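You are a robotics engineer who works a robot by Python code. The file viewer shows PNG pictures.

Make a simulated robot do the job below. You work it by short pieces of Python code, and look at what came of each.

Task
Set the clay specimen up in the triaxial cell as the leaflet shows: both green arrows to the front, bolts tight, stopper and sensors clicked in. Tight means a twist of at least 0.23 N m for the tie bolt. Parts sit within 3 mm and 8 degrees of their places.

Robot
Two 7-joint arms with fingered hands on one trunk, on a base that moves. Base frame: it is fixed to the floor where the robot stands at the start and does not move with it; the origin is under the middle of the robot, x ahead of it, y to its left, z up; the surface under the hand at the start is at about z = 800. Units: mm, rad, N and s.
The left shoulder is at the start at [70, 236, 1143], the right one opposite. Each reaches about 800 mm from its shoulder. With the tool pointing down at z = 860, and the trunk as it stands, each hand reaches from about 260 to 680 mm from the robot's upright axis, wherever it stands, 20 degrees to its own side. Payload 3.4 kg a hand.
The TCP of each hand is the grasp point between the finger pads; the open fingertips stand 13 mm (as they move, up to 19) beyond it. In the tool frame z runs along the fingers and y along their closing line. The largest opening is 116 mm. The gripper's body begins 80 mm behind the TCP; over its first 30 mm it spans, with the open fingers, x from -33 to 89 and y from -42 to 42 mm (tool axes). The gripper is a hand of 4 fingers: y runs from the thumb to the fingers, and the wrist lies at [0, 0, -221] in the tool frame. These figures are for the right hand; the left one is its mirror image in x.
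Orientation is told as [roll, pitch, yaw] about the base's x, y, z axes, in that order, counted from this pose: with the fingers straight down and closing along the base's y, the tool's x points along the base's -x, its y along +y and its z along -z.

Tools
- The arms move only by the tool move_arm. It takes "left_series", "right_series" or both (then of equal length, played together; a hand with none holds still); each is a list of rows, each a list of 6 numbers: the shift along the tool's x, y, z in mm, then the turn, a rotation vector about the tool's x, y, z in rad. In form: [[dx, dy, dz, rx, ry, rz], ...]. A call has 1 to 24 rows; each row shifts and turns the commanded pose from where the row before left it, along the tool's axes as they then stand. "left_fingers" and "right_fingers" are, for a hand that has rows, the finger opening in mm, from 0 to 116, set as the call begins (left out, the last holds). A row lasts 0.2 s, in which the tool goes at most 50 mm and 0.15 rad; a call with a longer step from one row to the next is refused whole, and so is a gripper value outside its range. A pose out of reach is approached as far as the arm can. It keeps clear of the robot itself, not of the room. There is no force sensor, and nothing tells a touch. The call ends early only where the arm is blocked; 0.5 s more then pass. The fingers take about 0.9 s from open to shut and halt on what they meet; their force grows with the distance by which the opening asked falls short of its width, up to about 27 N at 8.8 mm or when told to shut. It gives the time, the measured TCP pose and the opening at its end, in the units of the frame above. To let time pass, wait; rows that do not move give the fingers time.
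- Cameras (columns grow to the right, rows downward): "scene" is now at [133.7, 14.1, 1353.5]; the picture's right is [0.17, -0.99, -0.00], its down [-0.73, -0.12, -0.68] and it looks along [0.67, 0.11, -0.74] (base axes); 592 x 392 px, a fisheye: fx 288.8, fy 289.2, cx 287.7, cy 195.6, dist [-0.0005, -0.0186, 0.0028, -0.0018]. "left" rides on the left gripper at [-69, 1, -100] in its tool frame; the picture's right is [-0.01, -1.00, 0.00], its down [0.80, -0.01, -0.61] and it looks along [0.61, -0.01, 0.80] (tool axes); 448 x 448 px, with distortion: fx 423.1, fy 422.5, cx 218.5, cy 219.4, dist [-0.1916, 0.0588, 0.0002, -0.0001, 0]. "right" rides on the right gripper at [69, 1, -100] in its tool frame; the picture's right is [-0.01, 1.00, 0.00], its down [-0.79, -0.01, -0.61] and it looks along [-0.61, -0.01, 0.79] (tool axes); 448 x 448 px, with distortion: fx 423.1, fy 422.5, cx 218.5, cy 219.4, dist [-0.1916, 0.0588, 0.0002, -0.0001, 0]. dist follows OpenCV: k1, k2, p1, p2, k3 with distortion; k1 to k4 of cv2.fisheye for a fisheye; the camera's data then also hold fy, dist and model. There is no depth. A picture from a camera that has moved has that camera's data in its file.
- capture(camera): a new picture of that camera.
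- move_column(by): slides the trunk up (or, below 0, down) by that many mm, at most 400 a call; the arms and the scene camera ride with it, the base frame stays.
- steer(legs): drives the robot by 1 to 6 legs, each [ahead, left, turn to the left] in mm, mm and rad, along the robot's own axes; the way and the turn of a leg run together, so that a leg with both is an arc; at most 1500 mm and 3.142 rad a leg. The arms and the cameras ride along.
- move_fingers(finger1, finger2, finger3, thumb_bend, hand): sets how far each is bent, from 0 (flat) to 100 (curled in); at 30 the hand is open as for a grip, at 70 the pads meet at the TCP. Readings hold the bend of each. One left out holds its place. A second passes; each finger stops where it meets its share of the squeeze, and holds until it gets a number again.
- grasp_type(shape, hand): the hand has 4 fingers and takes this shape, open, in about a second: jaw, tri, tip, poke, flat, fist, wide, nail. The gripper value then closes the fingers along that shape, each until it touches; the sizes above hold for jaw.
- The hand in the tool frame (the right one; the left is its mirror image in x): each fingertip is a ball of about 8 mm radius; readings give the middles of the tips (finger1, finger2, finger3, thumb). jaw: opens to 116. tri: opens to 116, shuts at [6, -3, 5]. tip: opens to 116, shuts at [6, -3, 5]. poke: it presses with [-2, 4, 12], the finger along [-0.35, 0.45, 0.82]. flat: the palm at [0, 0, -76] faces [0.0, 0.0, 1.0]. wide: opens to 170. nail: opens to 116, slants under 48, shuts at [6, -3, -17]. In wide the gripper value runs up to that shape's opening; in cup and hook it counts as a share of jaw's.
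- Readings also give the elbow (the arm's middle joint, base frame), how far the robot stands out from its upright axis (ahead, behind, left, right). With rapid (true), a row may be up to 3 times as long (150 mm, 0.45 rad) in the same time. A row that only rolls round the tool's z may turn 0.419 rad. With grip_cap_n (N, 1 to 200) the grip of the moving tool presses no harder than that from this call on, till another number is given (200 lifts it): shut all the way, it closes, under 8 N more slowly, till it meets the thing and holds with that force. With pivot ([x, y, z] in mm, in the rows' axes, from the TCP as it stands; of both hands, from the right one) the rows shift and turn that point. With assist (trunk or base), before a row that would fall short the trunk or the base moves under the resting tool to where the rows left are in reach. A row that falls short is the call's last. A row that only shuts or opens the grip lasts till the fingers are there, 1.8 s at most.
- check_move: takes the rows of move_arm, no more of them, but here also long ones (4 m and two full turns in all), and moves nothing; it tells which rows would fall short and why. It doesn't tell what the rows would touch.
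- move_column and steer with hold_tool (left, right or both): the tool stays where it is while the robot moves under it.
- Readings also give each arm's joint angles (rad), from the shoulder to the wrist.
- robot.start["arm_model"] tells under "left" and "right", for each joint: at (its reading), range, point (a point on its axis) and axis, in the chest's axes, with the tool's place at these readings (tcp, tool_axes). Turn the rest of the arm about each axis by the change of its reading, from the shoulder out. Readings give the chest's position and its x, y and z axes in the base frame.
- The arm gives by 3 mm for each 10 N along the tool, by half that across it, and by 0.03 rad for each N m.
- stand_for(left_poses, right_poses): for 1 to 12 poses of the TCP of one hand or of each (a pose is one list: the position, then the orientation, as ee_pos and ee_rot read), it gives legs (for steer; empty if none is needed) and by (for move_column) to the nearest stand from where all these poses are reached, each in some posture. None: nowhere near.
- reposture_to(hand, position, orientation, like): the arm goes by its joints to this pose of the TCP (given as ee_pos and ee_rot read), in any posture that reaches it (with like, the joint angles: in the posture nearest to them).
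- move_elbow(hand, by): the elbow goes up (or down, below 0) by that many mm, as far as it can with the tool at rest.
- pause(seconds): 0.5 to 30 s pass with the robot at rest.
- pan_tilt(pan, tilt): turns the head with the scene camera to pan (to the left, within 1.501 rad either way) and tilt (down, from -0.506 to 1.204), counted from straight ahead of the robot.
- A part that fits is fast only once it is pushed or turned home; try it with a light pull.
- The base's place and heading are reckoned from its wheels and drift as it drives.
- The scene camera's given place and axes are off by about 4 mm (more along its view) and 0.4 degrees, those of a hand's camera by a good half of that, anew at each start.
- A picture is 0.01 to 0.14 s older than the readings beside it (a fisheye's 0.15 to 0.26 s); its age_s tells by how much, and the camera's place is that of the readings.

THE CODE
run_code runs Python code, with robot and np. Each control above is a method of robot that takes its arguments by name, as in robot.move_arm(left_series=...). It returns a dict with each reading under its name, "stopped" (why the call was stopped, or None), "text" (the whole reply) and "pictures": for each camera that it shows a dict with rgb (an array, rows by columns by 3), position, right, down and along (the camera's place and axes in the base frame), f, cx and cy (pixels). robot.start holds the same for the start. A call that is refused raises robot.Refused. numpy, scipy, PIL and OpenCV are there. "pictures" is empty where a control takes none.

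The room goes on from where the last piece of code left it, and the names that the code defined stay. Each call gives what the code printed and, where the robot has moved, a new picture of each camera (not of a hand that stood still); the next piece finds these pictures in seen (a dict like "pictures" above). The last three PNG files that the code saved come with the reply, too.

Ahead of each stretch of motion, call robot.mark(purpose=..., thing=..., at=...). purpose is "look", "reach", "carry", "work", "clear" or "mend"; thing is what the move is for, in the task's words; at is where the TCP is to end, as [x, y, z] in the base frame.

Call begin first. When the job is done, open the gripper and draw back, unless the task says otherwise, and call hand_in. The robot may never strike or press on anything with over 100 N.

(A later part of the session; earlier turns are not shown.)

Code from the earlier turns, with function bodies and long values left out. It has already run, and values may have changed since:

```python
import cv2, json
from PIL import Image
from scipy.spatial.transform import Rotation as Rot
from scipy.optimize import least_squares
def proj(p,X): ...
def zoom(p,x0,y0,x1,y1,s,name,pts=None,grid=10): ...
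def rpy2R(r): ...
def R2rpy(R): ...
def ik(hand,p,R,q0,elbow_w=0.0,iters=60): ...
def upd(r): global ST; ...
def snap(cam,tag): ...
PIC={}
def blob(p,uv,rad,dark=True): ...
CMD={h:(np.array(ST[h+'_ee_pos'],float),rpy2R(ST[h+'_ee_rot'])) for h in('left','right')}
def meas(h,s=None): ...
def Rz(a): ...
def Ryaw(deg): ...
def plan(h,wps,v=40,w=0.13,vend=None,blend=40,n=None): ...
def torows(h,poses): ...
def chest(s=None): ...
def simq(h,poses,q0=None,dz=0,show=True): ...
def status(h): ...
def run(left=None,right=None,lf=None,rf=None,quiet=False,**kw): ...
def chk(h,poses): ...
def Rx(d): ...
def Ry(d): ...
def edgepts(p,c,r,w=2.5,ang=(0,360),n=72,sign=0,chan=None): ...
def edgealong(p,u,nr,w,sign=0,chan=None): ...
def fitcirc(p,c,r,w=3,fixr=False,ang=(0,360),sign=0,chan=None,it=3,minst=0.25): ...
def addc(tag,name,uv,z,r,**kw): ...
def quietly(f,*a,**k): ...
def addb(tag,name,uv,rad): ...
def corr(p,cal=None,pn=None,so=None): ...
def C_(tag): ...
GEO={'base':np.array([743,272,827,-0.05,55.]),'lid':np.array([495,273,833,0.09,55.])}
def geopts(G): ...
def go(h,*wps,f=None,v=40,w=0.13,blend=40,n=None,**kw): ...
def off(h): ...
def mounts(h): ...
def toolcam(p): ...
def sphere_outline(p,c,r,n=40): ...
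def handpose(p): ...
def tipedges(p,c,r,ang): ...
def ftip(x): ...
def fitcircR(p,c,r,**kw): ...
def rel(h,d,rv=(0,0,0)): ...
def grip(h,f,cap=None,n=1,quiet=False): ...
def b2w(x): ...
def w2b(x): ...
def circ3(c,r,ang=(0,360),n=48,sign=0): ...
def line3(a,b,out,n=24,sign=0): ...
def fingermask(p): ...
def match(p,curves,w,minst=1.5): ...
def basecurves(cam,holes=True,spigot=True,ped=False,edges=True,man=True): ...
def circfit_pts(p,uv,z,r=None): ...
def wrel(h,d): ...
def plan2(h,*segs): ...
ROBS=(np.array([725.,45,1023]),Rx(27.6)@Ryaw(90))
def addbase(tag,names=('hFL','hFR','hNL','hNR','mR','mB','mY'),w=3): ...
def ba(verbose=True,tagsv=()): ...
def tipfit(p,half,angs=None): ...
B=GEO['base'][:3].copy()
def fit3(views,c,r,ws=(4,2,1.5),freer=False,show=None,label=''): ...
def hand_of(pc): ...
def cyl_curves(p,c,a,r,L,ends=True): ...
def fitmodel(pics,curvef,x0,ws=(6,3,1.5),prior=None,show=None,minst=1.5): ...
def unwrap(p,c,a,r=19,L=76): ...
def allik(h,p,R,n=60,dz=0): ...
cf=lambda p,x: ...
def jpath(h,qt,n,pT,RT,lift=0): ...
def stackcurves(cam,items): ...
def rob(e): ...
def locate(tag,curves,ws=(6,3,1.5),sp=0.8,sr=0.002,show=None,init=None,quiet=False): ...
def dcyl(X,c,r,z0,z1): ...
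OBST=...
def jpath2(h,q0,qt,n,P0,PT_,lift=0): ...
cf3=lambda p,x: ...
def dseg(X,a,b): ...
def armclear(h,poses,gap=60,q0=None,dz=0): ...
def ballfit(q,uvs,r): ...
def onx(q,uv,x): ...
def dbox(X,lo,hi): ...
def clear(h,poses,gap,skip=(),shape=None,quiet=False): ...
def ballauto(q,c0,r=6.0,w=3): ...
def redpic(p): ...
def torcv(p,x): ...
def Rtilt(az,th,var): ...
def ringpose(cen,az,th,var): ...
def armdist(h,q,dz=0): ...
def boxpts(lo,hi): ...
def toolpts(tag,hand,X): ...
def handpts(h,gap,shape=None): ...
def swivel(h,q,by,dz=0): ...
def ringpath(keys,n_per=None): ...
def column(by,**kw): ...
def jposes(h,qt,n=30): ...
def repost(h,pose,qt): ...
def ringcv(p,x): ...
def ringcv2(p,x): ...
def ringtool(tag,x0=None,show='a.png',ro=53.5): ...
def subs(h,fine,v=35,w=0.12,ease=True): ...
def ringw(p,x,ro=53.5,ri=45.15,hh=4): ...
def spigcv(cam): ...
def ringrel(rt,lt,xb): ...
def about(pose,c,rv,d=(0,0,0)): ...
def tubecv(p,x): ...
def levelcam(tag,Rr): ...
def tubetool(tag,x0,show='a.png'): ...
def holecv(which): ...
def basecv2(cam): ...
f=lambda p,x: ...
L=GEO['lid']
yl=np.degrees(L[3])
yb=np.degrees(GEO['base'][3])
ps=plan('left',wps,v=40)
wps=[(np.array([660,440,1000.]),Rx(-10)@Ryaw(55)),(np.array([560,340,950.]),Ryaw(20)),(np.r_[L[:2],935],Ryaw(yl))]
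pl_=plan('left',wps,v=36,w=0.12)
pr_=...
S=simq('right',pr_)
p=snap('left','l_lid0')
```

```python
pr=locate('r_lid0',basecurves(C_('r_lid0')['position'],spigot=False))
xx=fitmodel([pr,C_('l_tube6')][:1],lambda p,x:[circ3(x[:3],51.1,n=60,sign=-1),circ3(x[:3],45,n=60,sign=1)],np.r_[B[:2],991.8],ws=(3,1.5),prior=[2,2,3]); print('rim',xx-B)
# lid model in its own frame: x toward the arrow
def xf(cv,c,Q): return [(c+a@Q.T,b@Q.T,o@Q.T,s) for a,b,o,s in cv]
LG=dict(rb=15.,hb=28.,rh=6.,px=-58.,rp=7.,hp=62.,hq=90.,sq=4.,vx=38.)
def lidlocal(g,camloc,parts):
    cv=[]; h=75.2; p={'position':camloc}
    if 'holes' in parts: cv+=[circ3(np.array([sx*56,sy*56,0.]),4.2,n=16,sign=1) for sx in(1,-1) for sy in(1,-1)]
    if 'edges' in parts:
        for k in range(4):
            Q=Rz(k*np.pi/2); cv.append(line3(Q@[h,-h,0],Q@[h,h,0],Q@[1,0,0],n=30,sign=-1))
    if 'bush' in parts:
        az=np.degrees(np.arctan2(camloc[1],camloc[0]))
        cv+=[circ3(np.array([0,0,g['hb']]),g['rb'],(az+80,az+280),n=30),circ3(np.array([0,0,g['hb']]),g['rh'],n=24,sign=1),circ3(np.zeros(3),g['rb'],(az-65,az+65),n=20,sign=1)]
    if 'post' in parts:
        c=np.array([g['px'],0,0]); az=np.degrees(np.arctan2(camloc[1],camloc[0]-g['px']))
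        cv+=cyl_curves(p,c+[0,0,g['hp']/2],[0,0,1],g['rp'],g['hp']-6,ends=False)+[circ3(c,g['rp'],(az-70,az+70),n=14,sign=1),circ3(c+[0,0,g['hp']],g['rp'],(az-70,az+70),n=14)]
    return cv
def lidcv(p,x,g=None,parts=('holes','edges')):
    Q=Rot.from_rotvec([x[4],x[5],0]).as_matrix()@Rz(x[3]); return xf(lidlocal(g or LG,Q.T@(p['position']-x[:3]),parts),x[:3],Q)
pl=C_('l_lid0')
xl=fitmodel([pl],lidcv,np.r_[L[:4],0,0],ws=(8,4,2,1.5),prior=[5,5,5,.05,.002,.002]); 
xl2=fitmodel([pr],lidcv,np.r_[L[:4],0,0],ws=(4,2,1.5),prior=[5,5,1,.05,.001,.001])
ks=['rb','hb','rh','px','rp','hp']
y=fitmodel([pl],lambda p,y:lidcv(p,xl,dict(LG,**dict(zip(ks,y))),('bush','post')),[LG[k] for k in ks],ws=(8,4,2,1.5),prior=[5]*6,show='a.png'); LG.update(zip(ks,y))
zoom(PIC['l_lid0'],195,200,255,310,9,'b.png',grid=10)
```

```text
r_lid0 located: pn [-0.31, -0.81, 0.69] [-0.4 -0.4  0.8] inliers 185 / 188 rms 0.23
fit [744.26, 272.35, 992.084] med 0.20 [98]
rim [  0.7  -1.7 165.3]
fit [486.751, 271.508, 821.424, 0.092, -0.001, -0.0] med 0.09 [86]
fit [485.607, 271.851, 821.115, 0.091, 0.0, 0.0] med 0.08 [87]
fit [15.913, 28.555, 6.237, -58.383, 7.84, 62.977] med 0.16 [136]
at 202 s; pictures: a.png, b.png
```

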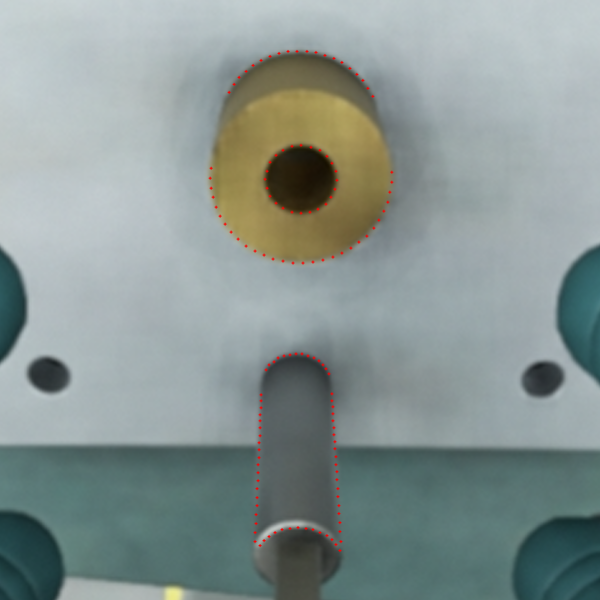

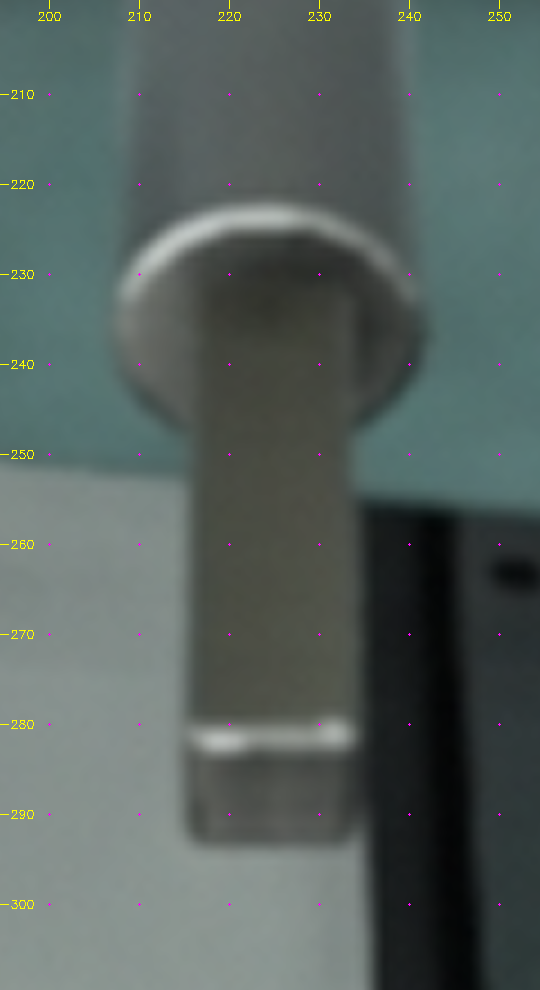

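```python
hp,hR=hand_of(pl); d=xl[:3]+[0,0,15]-(hp+hR@[0,0,5]); print(d, hp, np.degrees(xl[3]), R2rpy(hR))
tg=(CMD['left'][0]+d,CMD['left'][1]); clear('left',[tg],56)
go('left',(CMD['left'][0]+[d[0],d[1],-50],None),tg,v=24,blend=15)
p=snap('left','l_lid1')
def lidtool(tag,x0,show='a.png',parts=('holes','edges','post')):
    w=levelcam(tag,Ryaw(0))
    x=fitmodel([w],lambda p,x:lidcv(p,x,None,parts),x0,ws=(6,3,1.5),prior=[5,5,5,.05,.05,.05],show=show)
    print('lid top centre in level-tool frame',x[:3].round(2).tolist(),'yaw,tilt deg',np.degrees(x[3:]).round(2).tolist()); return x
LG['hp']=62.3
xlt=lidtool('l_lid1',np.r_[0,0,-20,0,0,0],parts=('holes','edges','post','bush'))
def tipoverlay(tag,name,s=2.4):
    p=PIC[tag]; q=toolcam(p); pts=[]
    for t in np.array(p['st'][p['cam']+'_fingertips']):
        v=t-q['position']; v/=np.linalg.norm(v); e1=np.cross(v,[0,1,0]); e1/=np.linalg.norm(e1); e2=np.cross(v,e1)
        pts+=[t+8*(np.cos(a)*e1+np.sin(a)*e2) for a in np.linspace(0,6.28,30)]+[t]
    zoom(p,0,0,448,448,s,name,pts=proj(q,np.array(pts)),grid=0)
tipoverlay('l_lid1','b.png')
```

```text
[  3.4  -1.6 -94. ] [483.4 273.1 935.4] 5.283513112680201 [ 0.  -0.   0.1]
clearance {'post': (17, 0), 'bush': (11, 0), 'table': (28, 0)}
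left t 203.2 pos [485.9 271.9 840.5] rpy [0.008, -0.003, 0.088] off [-3.4  1.3 -0.5] [0.008, -0.002, -0.003] gap 55.7 
   q [0.436, 0.599, -1.854, 1.972, -2.868, 1.309, 0.262] elbow [522.4, 551.8, 1168.4] chest [360.6, 187.9, 1392.4] 
   tips [[-18.8, 35.9, 5.1], [18.9, 36.4, 4.7], [18.9, -36.1, 4.5], [-19.4, -36.0, 4.9]] [51.0, 51.0, 50.0, 51.0] 
fit [-1.173, -0.259, -19.769, 0.004, -0.008, 0.005] med 0.18 [177]
lid top centre in level-tool frame [-1.17, -0.26, -19.77] yaw,tilt deg [0.21, -0.45, 0.28]
at 203 s; pictures: scene, left, a.png, b.png
```

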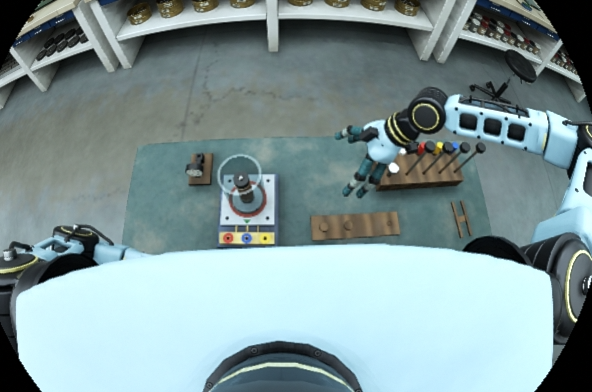

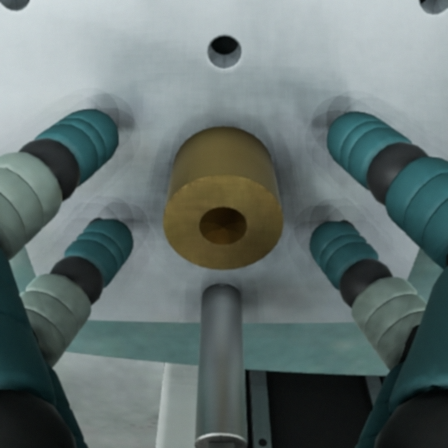

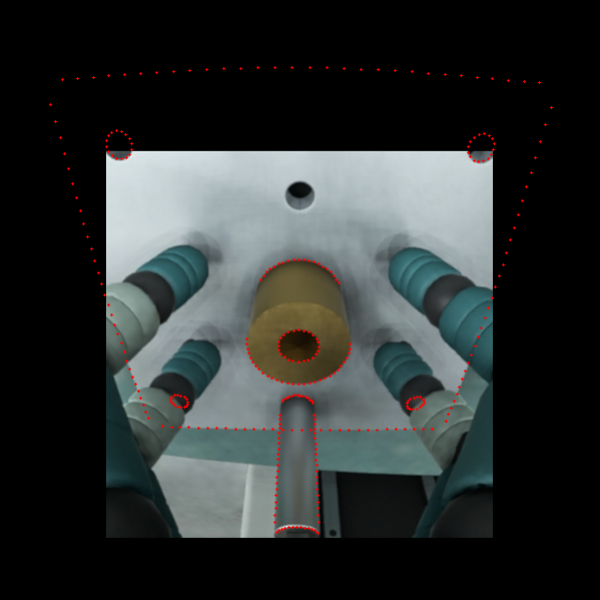

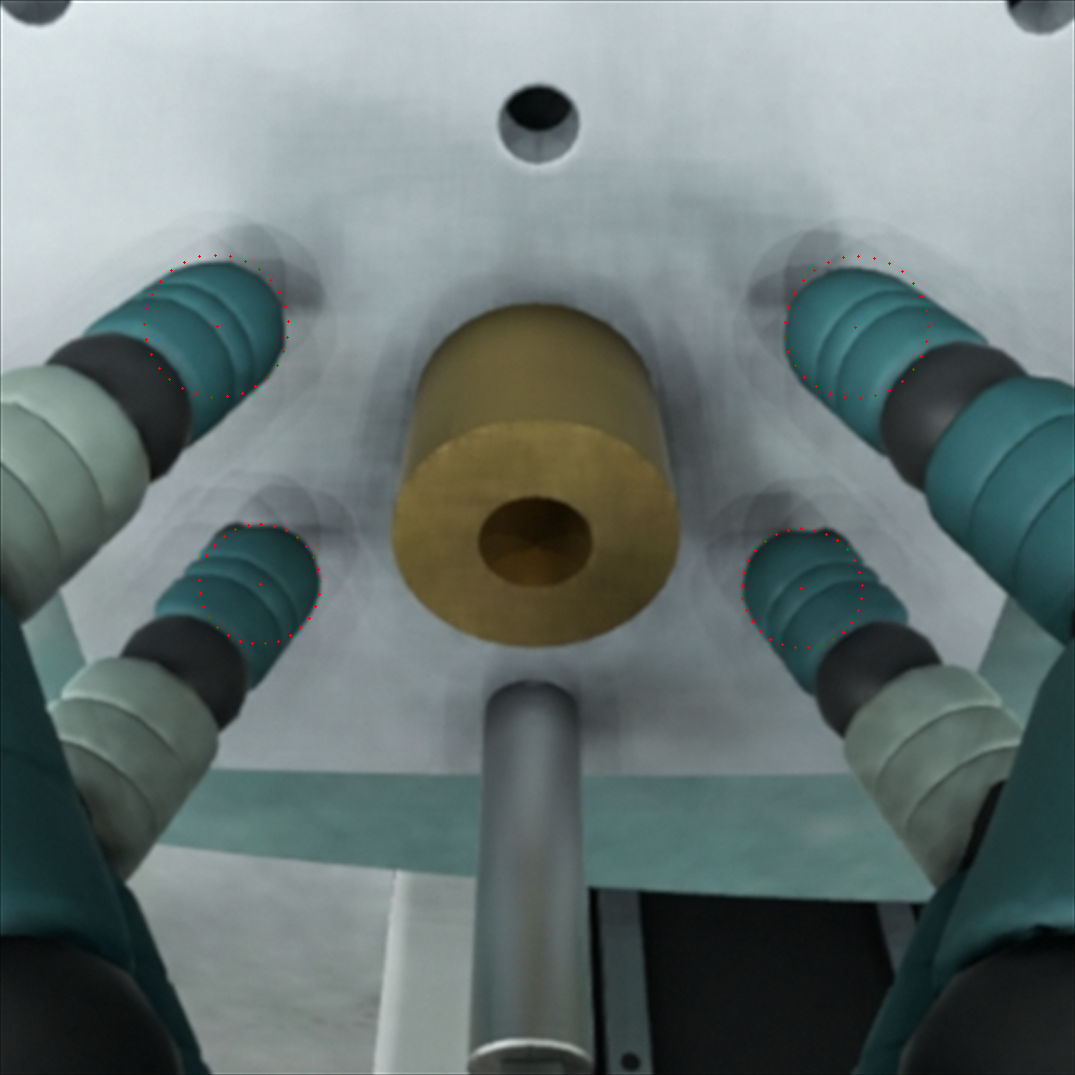

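```python
t=wrel('left',[-0.8,-0.3,0])
r=run(left=[t]*5,lf=0,grip_cap_n=25)
p=snap('left','l_lid2'); xlt2=lidtool('l_lid2',xlt,show=None,parts=('holes','edges','post'))
tipoverlay('l_lid2','b.png',2)
```

```text
left t 205.9 pos [486.4 273.  839.3] rpy [0.01, -0.001, 0.088] off [-2.1  2.7 -1.7] [0.01, -0.0, -0.003] gap 0.0 
   q [0.435, 0.593, -1.854, 1.965, -2.868, 1.306, 0.26] elbow [524.5, 555.6, 1167.8] chest [360.6, 188.3, 1392.3] 
   tips [[-18.9, 4.6, 5.2], [18.4, 1.2, 2.9], [18.6, -5.0, 3.5], [-21.2, -0.9, 1.7]] [71.0, 73.0, 71.0, 73.0] 
fit [-0.108, -2.053, -18.173, 0.023, -0.01, 0.002] med 0.26 [65]
lid top centre in level-tool frame [-0.11, -2.05, -18.17] yaw,tilt deg [1.33, -0.57, 0.12]
at 206 s; pictures: scene, left, b.png
```

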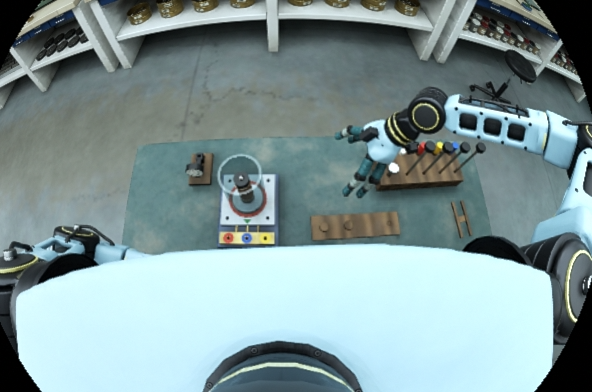

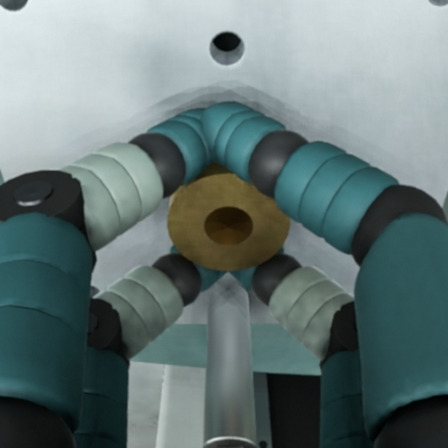

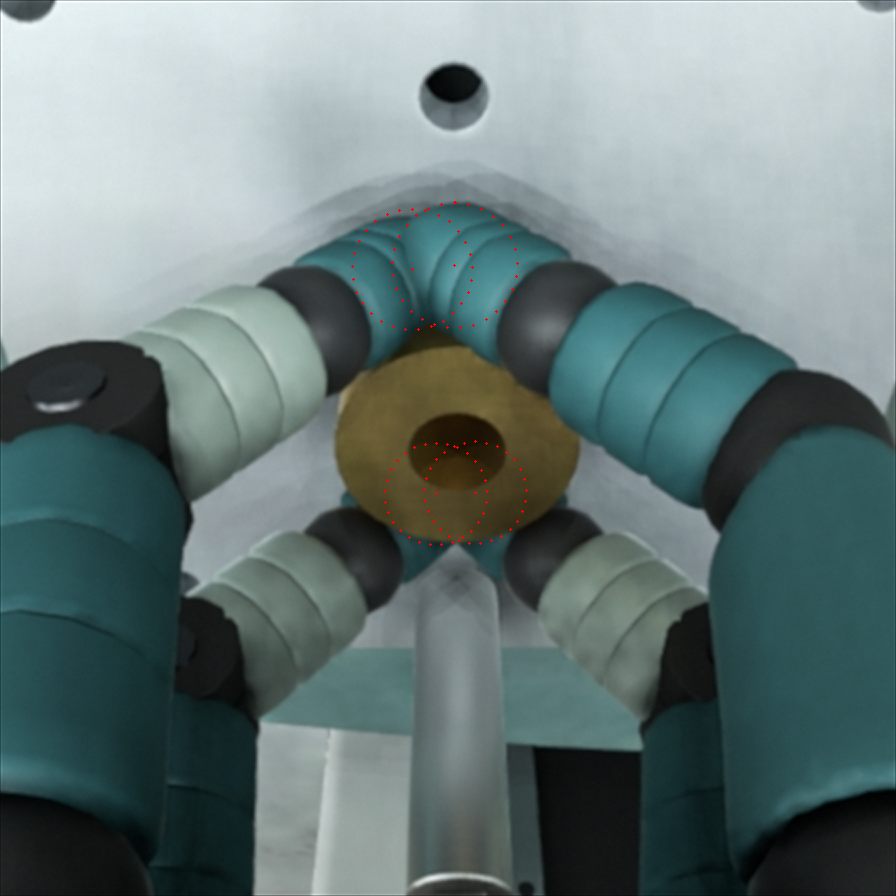

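```python
robot.mark(purpose='carry',thing='lid',at=[float(B[0]),float(B[1]),1022.])
r=run(left=[wrel('left',[0,0,z]) for z in (3,8,14)])
def lidtool(tag,x0,show='a.png',ws=(6,3,1.5)):
    w=levelcam(tag,Ryaw(0))
    def cvs(p,x):
        Q=Rot.from_rotvec([x[4],x[5],0]).as_matrix()@Rz(x[3]); cl=Q.T@(p['position']-x[:3]); g=LG; c=np.array([g['px'],0,0])
        cv=[circ3(np.array([56,sy*56,0.]),4.2,n=16,sign=1) for sy in(1,-1)]+[circ3(np.array([g['vx'],0,0.]),g['rv'],n=24,sign=1),circ3(np.array([0,0,g['hb']]),g['rh'],n=24,sign=1),circ3(np.array([0,0,g['hb']]),g['rb'],(150,210),n=12)]
        cv+=cyl_curves({'position':cl},c+[0,0,38],[0,0,1],g['rp'],40,ends=False)+[line3(np.array([-75.2,-38,0]),np.array([-75.2,-14,0]),np.array([-1,0,0]),n=12,sign=-1),line3(np.array([-75.2,14,0]),np.array([-75.2,38,0]),np.array([-1,0,0]),n=12,sign=-1),circ3(c+[0,0,g['hp']],g['rp'],(-60,60),n=10,sign=-1)]
        return xf(cv,x[:3],Q)
    x=fitmodel([w],cvs,x0,ws=ws,prior=[5,5,5,.05,.05,.05],show=show)
    print('lid top centre in level-tool frame',x[:3].round(2).tolist(),'yaw,tilt deg',np.degrees(x[3:]).round(2).tolist()); return x
w=levelcam('l_lid1',Ryaw(0)); Q=Rot.from_rotvec([xlt[4],xlt[5],0]).as_matrix()@Rz(xlt[3])
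y=fitmodel([w],lambda p,y:xf([circ3(np.array([y[0],y[1],0.]),y[2],n=24,sign=1)],xlt[:3],Q),[38,0,4.2],ws=(5,2,1.5)); LG['vx']=y[0]; LG['rv']=y[2]
xlt1=lidtool('l_lid1',xlt,show=None); xlt2=lidtool('l_lid2',xlt2,show=None)
p=snap('left','l_lid3'); xlt3=lidtool('l_lid3',xlt2); snap('right','r_lid3')
a=zoom(PIC['r_lid0'],350,50,448,190,6,'b.png',grid=0); b=zoom(PIC['r_lid3'],350,50,448,190,6,'b.png',grid=0); Image.fromarray(np.hstack([a,b])).save('b.png')
```

```text
left t 207.1 pos [485.5 272.8 853.8] rpy [0.005, -0.002, 0.087] off [-3.   2.5 -1.2] [0.005, -0.002, -0.004] gap 0.0 
   q [0.443, 0.611, -1.848, 2.025, -2.864, 1.347, 0.265] elbow [528.8, 557.8, 1172.5] chest [361.1, 188.2, 1392.3] 
   tips [[-19.3, 5.2, 5.1], [18.9, -1.4, 3.2], [18.7, -5.4, 5.2], [-22.3, -0.4, 2.2]] [71.0, 74.0, 71.0, 73.0] 
fit [38.255, -0.03, 4.547] med 0.10 [24]
fit [-1.199, -0.273, -19.792, 0.003, -0.008, 0.005] med 0.17 [129]
lid top centre in level-tool frame [-1.2, -0.27, -19.79] yaw,tilt deg [0.18, -0.46, 0.29]
fit [0.299, -1.844, -17.87, 0.029, -0.013, 0.003] med 0.18 [106]
lid top centre in level-tool frame [0.3, -1.84, -17.87] yaw,tilt deg [1.67, -0.75, 0.16]
fit [0.486, 1.104, -19.032, -0.018, 0.093, -0.018] med 0.19 [63]
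lid top centre in level-tool frame [0.49, 1.1, -19.03] yaw,tilt deg [-1.02, 5.33, -1.03]
at 207 s; pictures: scene, left, a.png, b.png
```

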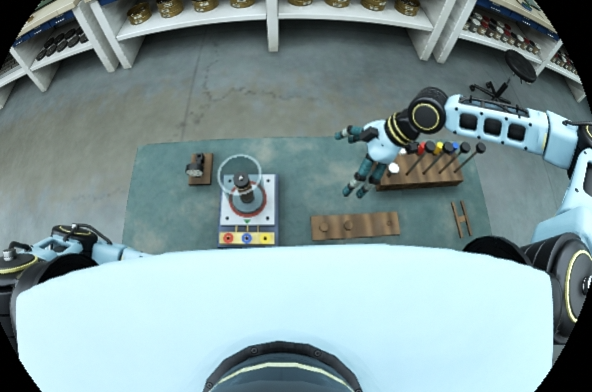

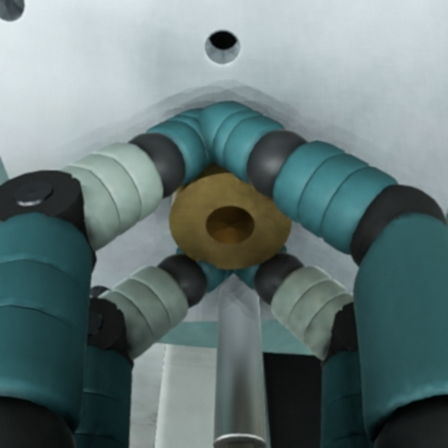

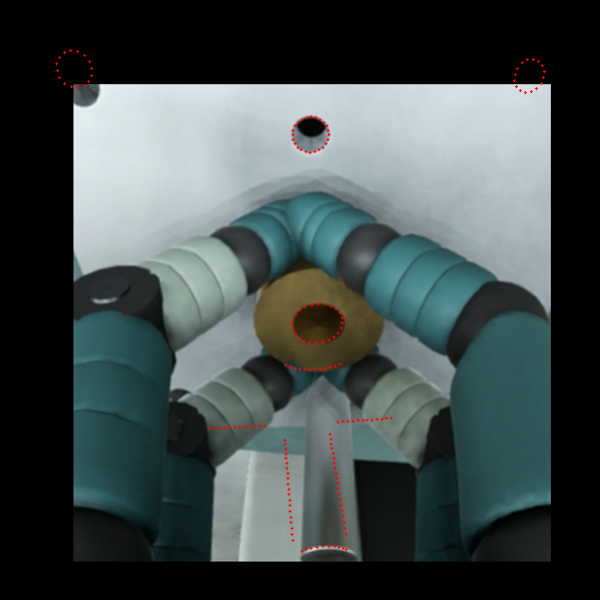

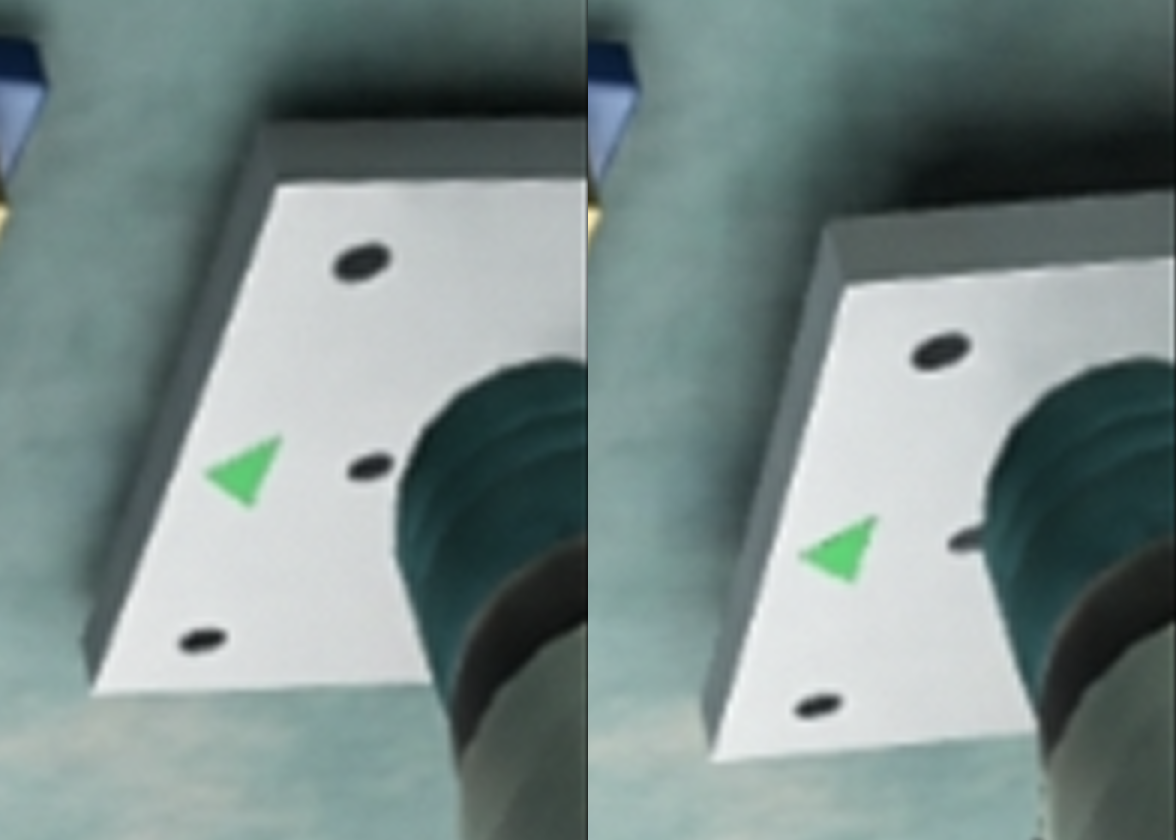

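```python
w=levelcam('l_lid3',Ryaw(0))
Pm=np.array([[38.25,0,0],[56,56,0],[0,0,28.55],[-58.4+8,0,61.5],[-58.4,0,20]]); U=np.array([[222,47],[8,4],[229.5,224],[242,436],[238,345]],float)
best=None
for s in (1,-1):
    P2=Pm.copy(); P2[1,1]*=s
    def f(x):
        Q=Rot.from_rotvec([x[4],x[5],0]).as_matrix()@Rz(x[3]); e=(proj(w,x[:3]+P2@Q.T)-U); e[4,1]=0; return np.r_[e.ravel(),(x[2]+18.5)*0.3]
    so=least_squares(f,xlt2)
    if best is None or so.cost<best.cost: best=so
print(best.x,best.cost)
xlt3=lidtool('l_lid3',best.x,ws=(3,2,1.5))
pr=locate('r_lid3',basecurves(C_('r_lid3')['position'],spigot=False))
hp,hR=hand_of(C_('l_lid3')); Q=hR@Ryaw(0).T@Rot.from_rotvec([xlt3[4],xlt3[5],0]).as_matrix()@Rz(xlt3[3]); c=hp+hR@Ryaw(0).T@xlt3[:3]
def toX(c,Q):
    n=Q[:,2]; ax=np.cross([0,0,1],n); rv=ax/max(np.linalg.norm(ax),1e-9)*np.arcsin(np.linalg.norm(ax)); Z=Rot.from_rotvec(rv).as_matrix().T@Q; return np.r_[c,np.arctan2(Z[1,0],Z[0,0]),rv[:2]]
x0=toX(c,Q); print('by left',x0[:3],np.degrees(x0[3:]))
xr=fitmodel([pr],lidcv,x0,ws=(5,3,1.5),prior=[5,5,5,.05,.05,.05],show='b.png'); print('by right',xr[:3],np.degrees(xr[3:]))
```

```text
[  0.5  -2.2 -18.2   0.1  -0.    0. ] 1.4346760617734071
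fit [0.769, -2.761, -18.203, 0.084, -0.035, -0.013] med 0.20 [102]
lid top centre in level-tool frame [0.77, -2.76, -18.2] yaw,tilt deg [4.82, -2.02, -0.74]
r_lid3 located: pn [-0.57, -1.22, 0.16] [-0.9  0.5  2.1] inliers 187 / 188 rms 0.20
by left [488.2 269.1 835.5] [ 9.9 -1.6 -1.2]
fit [487.775, 268.893, 835.896, 0.166, -0.02, -0.02] med 0.06 [86]
by right [487.8 268.9 835.9] [ 9.5 -1.1 -1.1]
at 207 s; pictures: a.png, b.png
```

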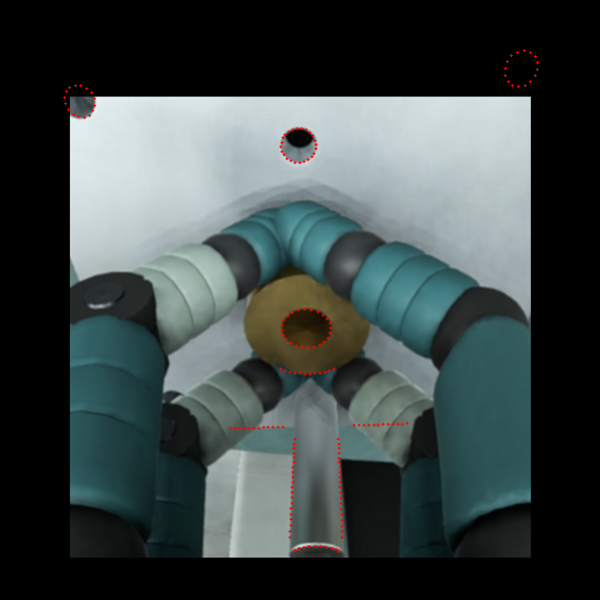

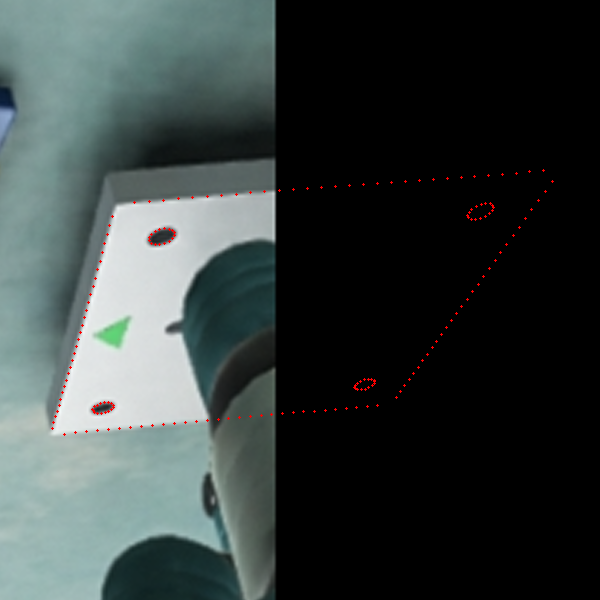

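```python
r=upd(robot.pause(seconds=2)); status('left')
p=snap('left','l_lid4'); xlt4=lidtool('l_lid4',xlt3)
```

```text
left t 209.1 pos [485.2 273.  853.9] rpy [0.007, -0.005, 0.087] off [-3.3  2.7 -1.1] [0.007, -0.004, -0.004] gap 0.0 
   q [0.443, 0.611, -1.848, 2.026, -2.864, 1.349, 0.265] elbow [528.8, 557.8, 1172.5] chest [361.1, 188.2, 1392.3] 
   tips [[-19.3, 5.2, 5.1], [19.4, -2.1, 2.3], [18.8, -7.5, 6.0], [-22.0, -0.5, 0.3]] [71.0, 75.0, 70.0, 74.0] 
fit [0.522, 0.445, -19.434, 0.029, 0.097, -0.025] med 0.19 [60]
lid top centre in level-tool frame [0.52, 0.45, -19.43] yaw,tilt deg [1.64, 5.59, -1.42]
at 209 s; pictures: scene, a.png
```

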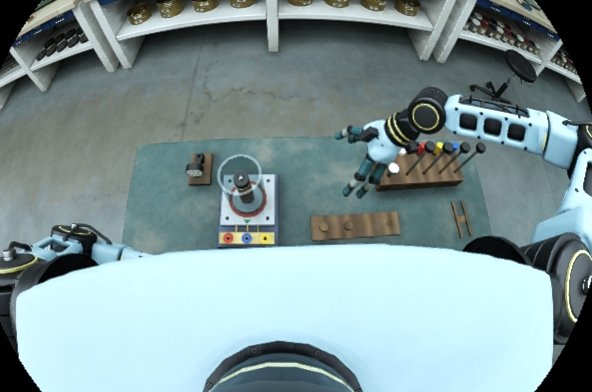

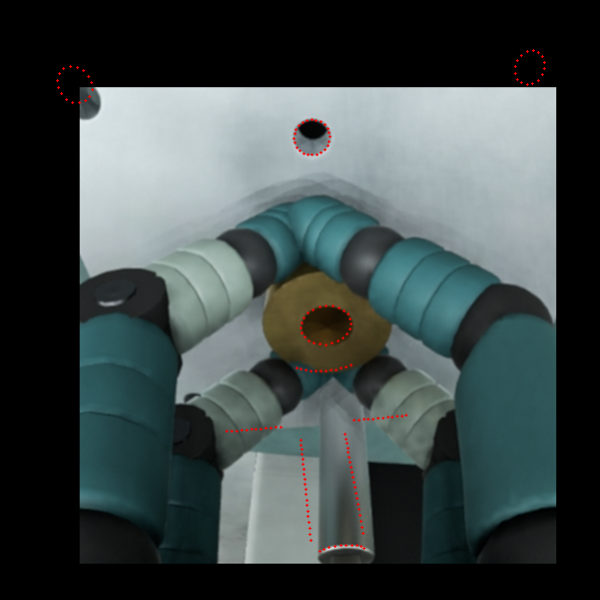

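```python
def lidtool_ms(tag,x0,show='a.png'):
    w=levelcam(tag,Ryaw(0)); res=[]
    import io,contextlib
    for dy in (0,.04,.08,-.04):
        x=x0.copy(); x[3]+=dy; x[1]-=dy*20
        with contextlib.redirect_stdout(io.StringIO()) as o: y=lidtool(tag,x,show=None,ws=(6,3,1.5))
        t=o.getvalue(); n=int(t.split('[')[2].split(']')[0]); res.append((n,y))
    y=max(res,key=lambda a:a[0])[1]; return lidtool(tag,y,show=show,ws=(2,1.5))
xlt4=lidtool_ms('l_lid4',xlt3)
snap('right','r_lid4'); pr=locate('r_lid4',basecurves(C_('r_lid4')['position'],spigot=False))
xr4=fitmodel([pr],lidcv,xr,ws=(8,5,3,1.5),prior=[5,5,5,.05,.05,.05],show='b.png'); print('by right',xr4[:3],np.degrees(xr4[3:]))
```

```text
fit [1.014, -3.264, -18.513, 0.126, -0.029, -0.026] med 0.27 [109]
lid top centre in level-tool frame [1.01, -3.26, -18.51] yaw,tilt deg [7.23, -1.64, -1.5]
r_lid4 located: pn [-0.55, -1.11, 0.07] [-0.9  0.5  2.1] inliers 188 / 188 rms 0.20
fit [487.469, 269.417, 835.129, 0.207, -0.008, -0.032] med 0.07 [86]
by right [487.5 269.4 835.1] [11.8 -0.5 -1.9]
at 209 s; pictures: a.png, b.png
```

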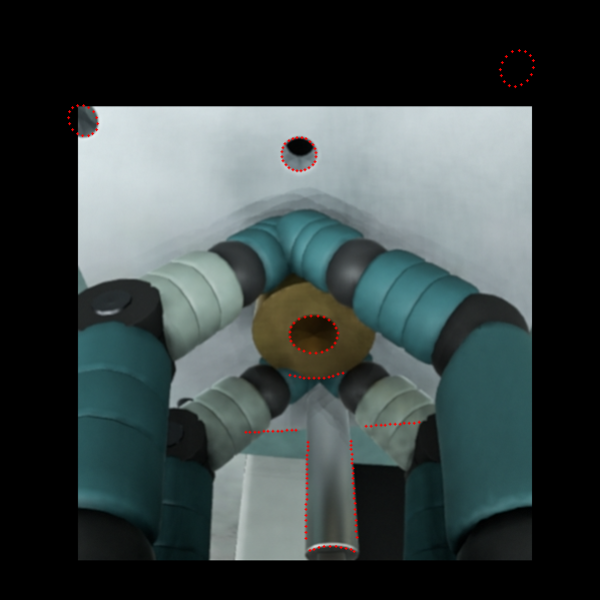

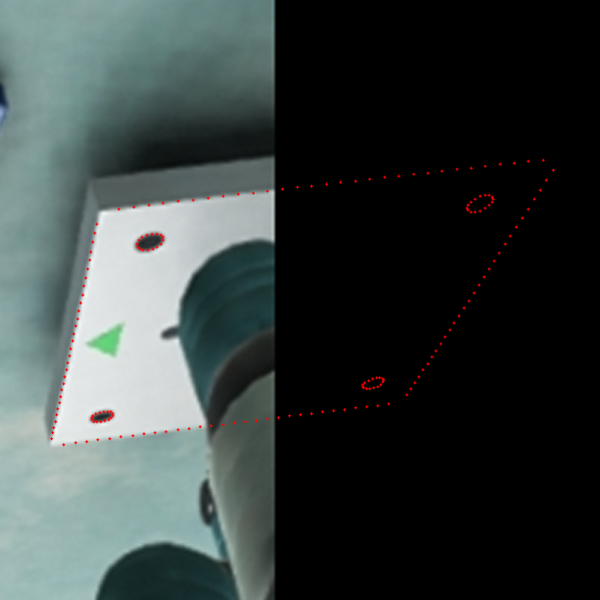

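```python
r=run(left=[wrel('left',[0,0,z]) for z in (2,4,6,9,12)],grip_cap_n=10)
p=snap('left','l_lid5'); xlt5=lidtool_ms('l_lid5',xlt4)
```

```text
left t 210.5 pos [486.2 274.8 867. ] rpy [0.007, -0.005, 0.087] off [-2.3  4.5 -0. ] [0.007, -0.004, -0.004] gap 0.0 
   q [0.452, 0.625, -1.845, 2.073, -2.857, 1.381, 0.267] elbow [527.3, 557.0, 1176.3] chest [361.0, 188.2, 1392.3] 
   tips [[-19.3, 5.2, 5.1], [18.7, -1.1, 3.1], [18.8, -7.5, 6.0], [-21.6, 1.0, 1.0]] [71.0, 74.0, 70.0, 71.0] 
fit [0.983, -3.141, -19.355, 0.111, -0.014, -0.028] med 0.29 [107]
lid top centre in level-tool frame [0.98, -3.14, -19.35] yaw,tilt deg [6.38, -0.82, -1.6]
at 211 s; pictures: scene, left, a.png
```

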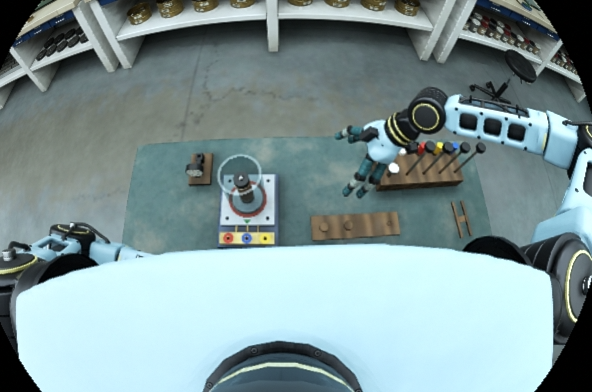

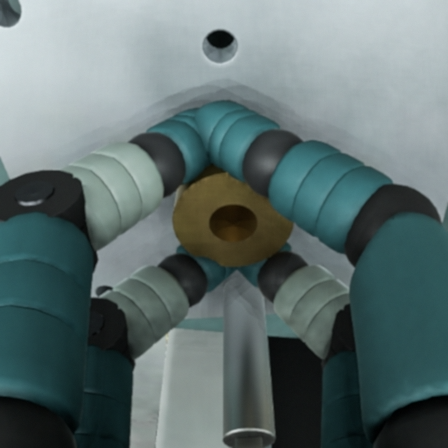

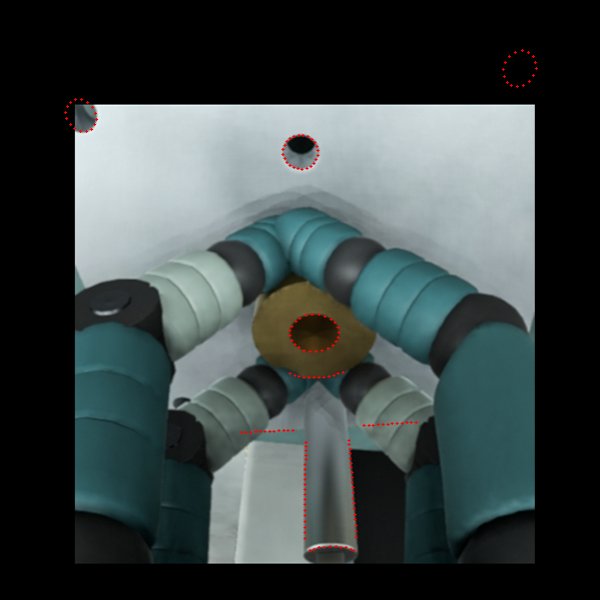

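```python
def lidpose_for(xt,cen,yaw):
    """hand pose that puts the lid (top centre cen, yaw of the arrow, level) given the lid's pose xt in the level-tool frame"""
    Qt=Ryaw(0).T@Rot.from_rotvec([xt[4],xt[5],0]).as_matrix()@Rz(xt[3]); ct=Ryaw(0).T@xt[:3]
    R=Rz(yaw)@Qt.T; return (np.array(cen)-R@ct,R)
LY=GEO['base'][3]+np.pi
LTOP=B[2]+165.3+12.3
END=lidpose_for(xlt5,np.r_[B[:2],LTOP+24],LY); print(END[0],R2rpy(END[1]).round(3).tolist())
p0,R0=CMD['left']; y0=yl; y1=np.degrees(LY-xlt5[3])
from scipy.interpolate import PchipInterpolator as PI_
def carry(kz):
    T=[0,.3,.55,.72,.86,1]; X=PI_(T,[p0[0],505,535,570,670,END[0][0]]); Y=PI_(T,[p0[1],268,258,255,265,END[0][1]]); Z=PI_(T,[p0[2],935,1005,kz,kz+3,END[0][2]])
    Yw=PI_([0,.85,1],[y0,y1-6,y1]); tilt=Rot.from_matrix(END[1]@Ryaw(y1).T).as_rotvec()
    return [(np.array([X(t),Y(t),Z(t)]),Rot.from_rotvec(tilt*t**3).as_matrix()@Ryaw(float(Yw(t)))) for t in np.linspace(0,1,101)[1:]]
fine=carry(1050); ps=subs('left',fine,v=40,w=0.145); print(len(ps))
S=simq('left',ps,show=False)
for i in range(0,len(ps),2): print(i,ps[i][0],S[i][0].round(2).tolist(),round(S[i][1],2),S[i][2].round(),'lid-tube gap',round(np.hypot(*(ps[i][0][:2]-B[:2]))-51-106),'bottom',round(ps[i][0][2]-40))
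chk('left',ps[:12]+ps[13::2])
```

```text
[ 743.5  271.1 1047.8] [0.014, 0.028, 2.982]
24
0 [488.8 270.3 869.9] [0.45, 0.63, -1.82, 2.08, -2.84, 1.38, 0.33] 0.0 [ 526.  561. 1176.] lid-tube gap 98 bottom 830
2 [490.6 270.2 881.1] [0.43, 0.64, -1.78, 2.12, -2.84, 1.42, 0.59] 0.0 [ 522.  564. 1176.] lid-tube gap 96 bottom 841
4 [493.3 269.9 893.6] [0.4, 0.66, -1.73, 2.16, -2.84, 1.46, 0.85] 0.0 [ 517.  568. 1176.] lid-tube gap 93 bottom 854
6 [496.9 269.3 907.6] [0.36, 0.67, -1.67, 2.2, -2.84, 1.51, 1.1] 0.0 [ 509.  571. 1175.] lid-tube gap 90 bottom 868
8 [501.5 268.6 923.3] [0.31, 0.68, -1.6, 2.25, -2.84, 1.57, 1.34] 0.0 [ 501.  572. 1173.] lid-tube gap 85 bottom 883
10 [507.  267.5 941.2] [0.26, 0.68, -1.51, 2.3, -2.84, 1.64, 1.58] 0.0 [ 491.  572. 1170.] lid-tube gap 80 bottom 901
12 [515.  264.4 963. ] [0.21, 0.65, -1.41, 2.35, -2.84, 1.72, 1.81] 0.0 [ 483.  567. 1165.] lid-tube gap 72 bottom 923
14 [526.6 260.  989. ] [0.16, 0.61, -1.3, 2.4, -2.82, 1.83, 2.03] 0.0 [ 476.  556. 1157.] lid-tube gap 60 bottom 949
16 [ 542.9  256.8 1021. ] [0.13, 0.53, -1.18, 2.45, -2.8, 1.97, 2.25] 0.0 [ 473.  539. 1147.] lid-tube gap 44 bottom 981
18 [ 580.9  255.6 1050.8] [0.4, 0.54, -1.19, 2.44, -2.52, 1.99, 2.64] 0.0 [ 536.  541. 1168.] lid-tube gap 7 bottom 1011
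20 [ 659.3  264.  1053. ] [0.47, 0.52, -1.02, 2.26, -2.41, 1.95, 2.58] 0.0 [ 557.  539. 1179.] lid-tube gap -72 bottom 1013
22 [ 729.9  270.1 1049.6] [0.56, 0.48, -0.93, 2.03, -2.38, 1.89, 2.51] 0.0 [ 579.  529. 1188.] lid-tube gap -143 bottom 1010
check: every row is in reach
left fingertips at the last pose, as now bent (base frame): [[721.0, 269.0, 1043.0], [760.0, 269.0, 1046.0], [761.0, 276.0, 1043.0], [719.0, 274.0, 1045.0]]
at 211 s; pictures: scene
```

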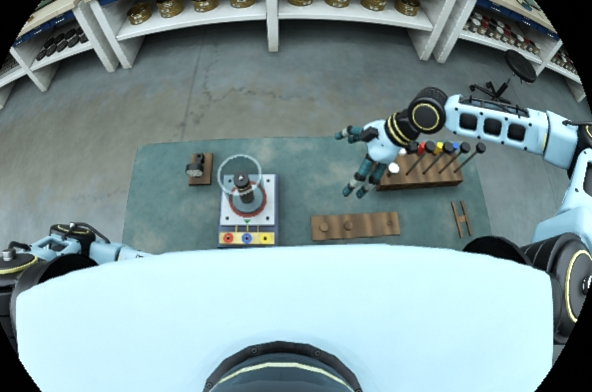

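```python
r=run(left=ps[:9])
p=snap('left','l_lid6'); xlt6=lidtool_ms('l_lid6',xlt5)
```

```text
left t 213.1 pos [499.1 270.5 924.3] rpy [0.0, -0.007, 1.312] off [-2.4  1.9  1. ] [0.007, -0.001, -0.001] gap 0.0 
   q [0.283, 0.682, -1.583, 2.265, -2.869, 1.585, 1.332] elbow [492.2, 571.7, 1169.0] chest [360.3, 187.6, 1391.2] 
   tips [[-19.5, 6.5, 7.1], [19.0, 1.1, 4.4], [18.8, -7.5, 6.0], [-21.4, -0.6, 2.5]] [70.0, 73.0, 69.0, 70.0] 
fit [1.068, -2.897, -20.323, 0.093, 0.009, -0.02] med 0.14 [103]
lid top centre in level-tool frame [1.07, -2.9, -20.32] yaw,tilt deg [5.33, 0.51, -1.15]
at 213 s; pictures: scene, left, a.png
```

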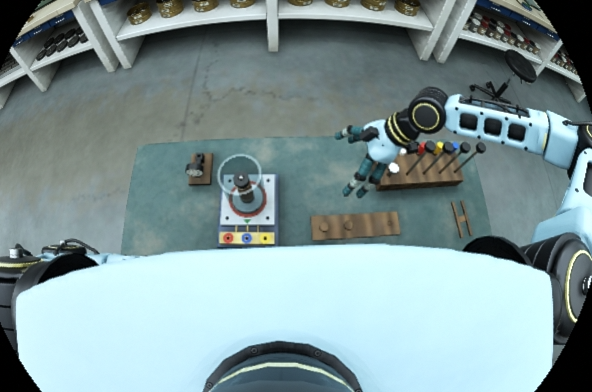

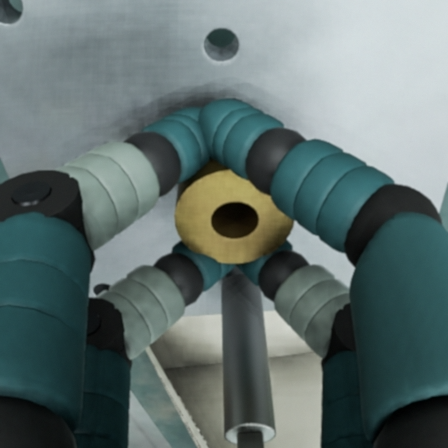

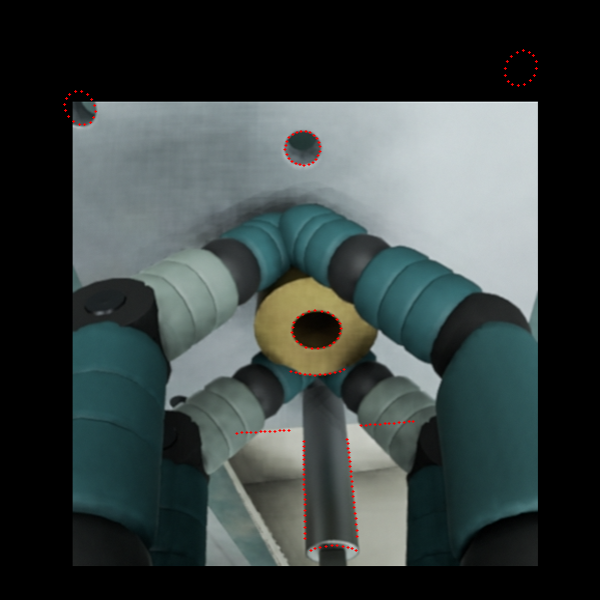

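```python
r=run(left=[(a[0]+[0,0,min(i,3)],a[1]) for i,a in enumerate(ps[9:])],grip_cap_n=14)
p=snap('left','l_lid7'); xlt7=lidtool_ms('l_lid7',xlt6,show=None); snap('right','r_lid7'); snap('scene','s_lid7')
def lidworld(tag,xt):
    hp,hR=hand_of(C_(tag)); Q=hR@Ryaw(0).T@Rot.from_rotvec([xt[4],xt[5],0]).as_matrix()@Rz(xt[3]); return toX(hp+hR@Ryaw(0).T@xt[:3],Q)
x0=lidworld('l_lid7',xlt7); print('by left',x0[:3]-B,np.degrees(x0[3:]))
pr=locate('r_lid7',basecurves(C_('r_lid7')['position'],spigot=False))
xr=fitmodel([pr],lidcv,x0,ws=(5,3,1.5),prior=[5,5,5,.05,.05,.05],show='b.png'); print('by right',xr[:3]-B,np.degrees(xr[3:]),np.degrees(LY))
```

```text
left t 216.7 pos [ 742.7  272.7 1050.1] rpy [0.01, 0.027, 2.976] off [-0.8  1.6 -0.7] [0.004, 0.0, -0.006] gap 0.0 
   q [0.709, 0.552, -1.066, 2.014, -2.257, 1.796, 2.594] elbow [599.7, 542.5, 1219.1] chest [363.6, 187.3, 1393.1] 
   tips [[-19.5, 6.5, 7.1], [19.8, 2.8, 3.9], [18.6, -9.1, 6.4], [-21.7, -1.6, 4.3]] [70.0, 72.0, 68.0, 70.0] 
fit [1.327, -3.154, -23.103, 0.036, 0.013, -0.057] med 0.12 [99]
lid top centre in level-tool frame [1.33, -3.15, -23.1] yaw,tilt deg [2.05, 0.77, -3.28]
by left [ -1.6   0.4 199.5] [172.5  -1.1   2. ]
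r_lid7 located: pn [-0.54, -1.27, 0.27] [-1.1  0.4  2. ] inliers 187 / 188 rms 0.24
fit [741.22, 274.187, 1026.952, 3.013, -0.019, 0.036] med 0.09 [155]
by right [ -2.3   0.2 200.2] [172.6  -1.1   2.1] 177.22062746725257
at 217 s; pictures: scene, left, b.png
```

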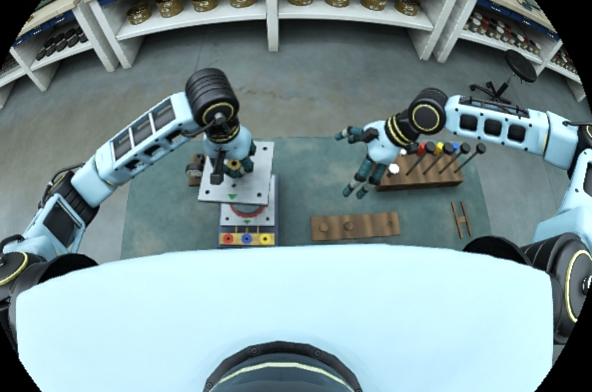

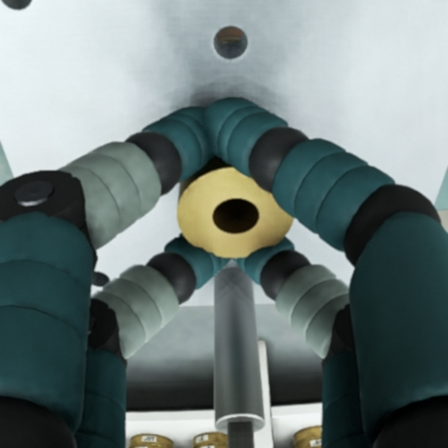

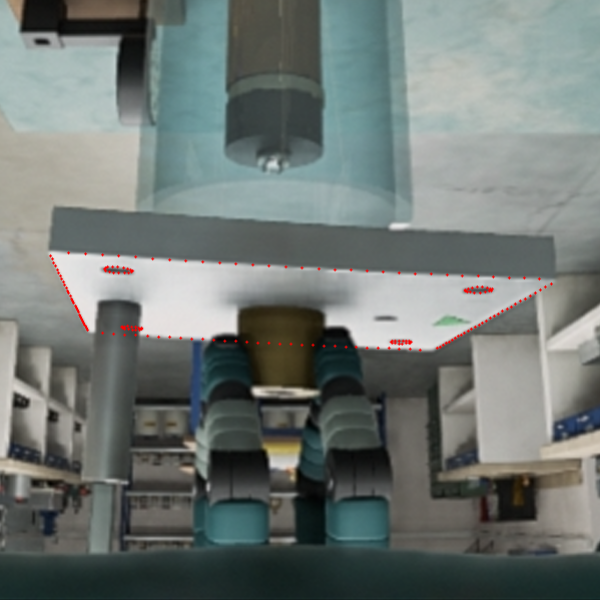

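```python
xm=(x0+xr)/2; cen=xm[:3]
rv=(Rot.from_matrix(Rz(LY+np.radians(0.6)))*(Rot.from_rotvec([xm[4]-0.002,xm[5]+0.006,0])*Rot.from_matrix(Rz(xm[3]))).inv()).as_rotvec()
d=np.r_[B[:2]+[0.3,-0.3]-cen[:2],0]; print(np.degrees(rv),d)
c_=CMD['left'][0]+(cen-meas('left')[0])
rows=[about(CMD['left'],c_,rv*k,d*k+[0,0,z]) for k,z in ((0.6,-2),(1,-6),(1,-11),(1,-16),(1,-20),(1,-22))]
r=run(left=rows)
p=snap('left','l_lid8'); snap('right','r_lid8')
pr=locate('r_lid8',basecurves(C_('r_lid8')['position'],spigot=False))
xr=fitmodel([pr],lidcv,np.r_[B[:2],B[2]+177.5,LY,0,0],ws=(6,3,1.5),prior=[5,5,5,.05,.05,.05],show='b.png'); print('by right',xr[:3]-B,np.degrees(xr[3:]),np.degrees(LY))
xlt8=lidtool_ms('l_lid8',xlt7,show=None); x0=lidworld('l_lid8',xlt8); print('by left',x0[:3]-B,np.degrees(x0[3:]))
```

```text
[ 1.3 -2.3  5.2] [ 2.3 -0.6  0. ]
left t 218.9 pos [ 742.7  268.8 1029. ] rpy [-0.015, 0.062, 3.068] off [-2.3 -1.3  0.3] [0.002, 0.004, -0.004] gap 0.0 
   q [0.675, 0.539, -1.105, 1.995, -2.354, 1.761, 2.684] elbow [596.4, 542.8, 1208.4] chest [363.6, 187.2, 1393.1] 
   tips [[-19.5, 6.5, 7.1], [19.1, 4.0, 4.7], [18.6, -9.1, 6.4], [-21.7, -1.6, 4.3]] [70.0, 72.0, 68.0, 70.0] 
r_lid8 located: pn [-0.16, -0.44, 0.75] [ 0.3 -0.3  1.2] inliers 188 / 188 rms 0.24
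fit [742.696, 273.475, 1005.426, 3.101, -0.003, -0.0] med 0.10 [159]
by right [ -0.9  -0.5 178.7] [177.7  -0.2  -0. ] 177.22062746725257
fit [1.491, -3.06, -23.833, 0.031, 0.018, -0.081] med 0.21 [108]
lid top centre in level-tool frame [1.49, -3.06, -23.83] yaw,tilt deg [1.77, 1.06, -4.64]
by left [ -0.4  -1.2 177.2] [177.6  -0.2   1.1]
at 219 s; pictures: scene, left, b.png
```

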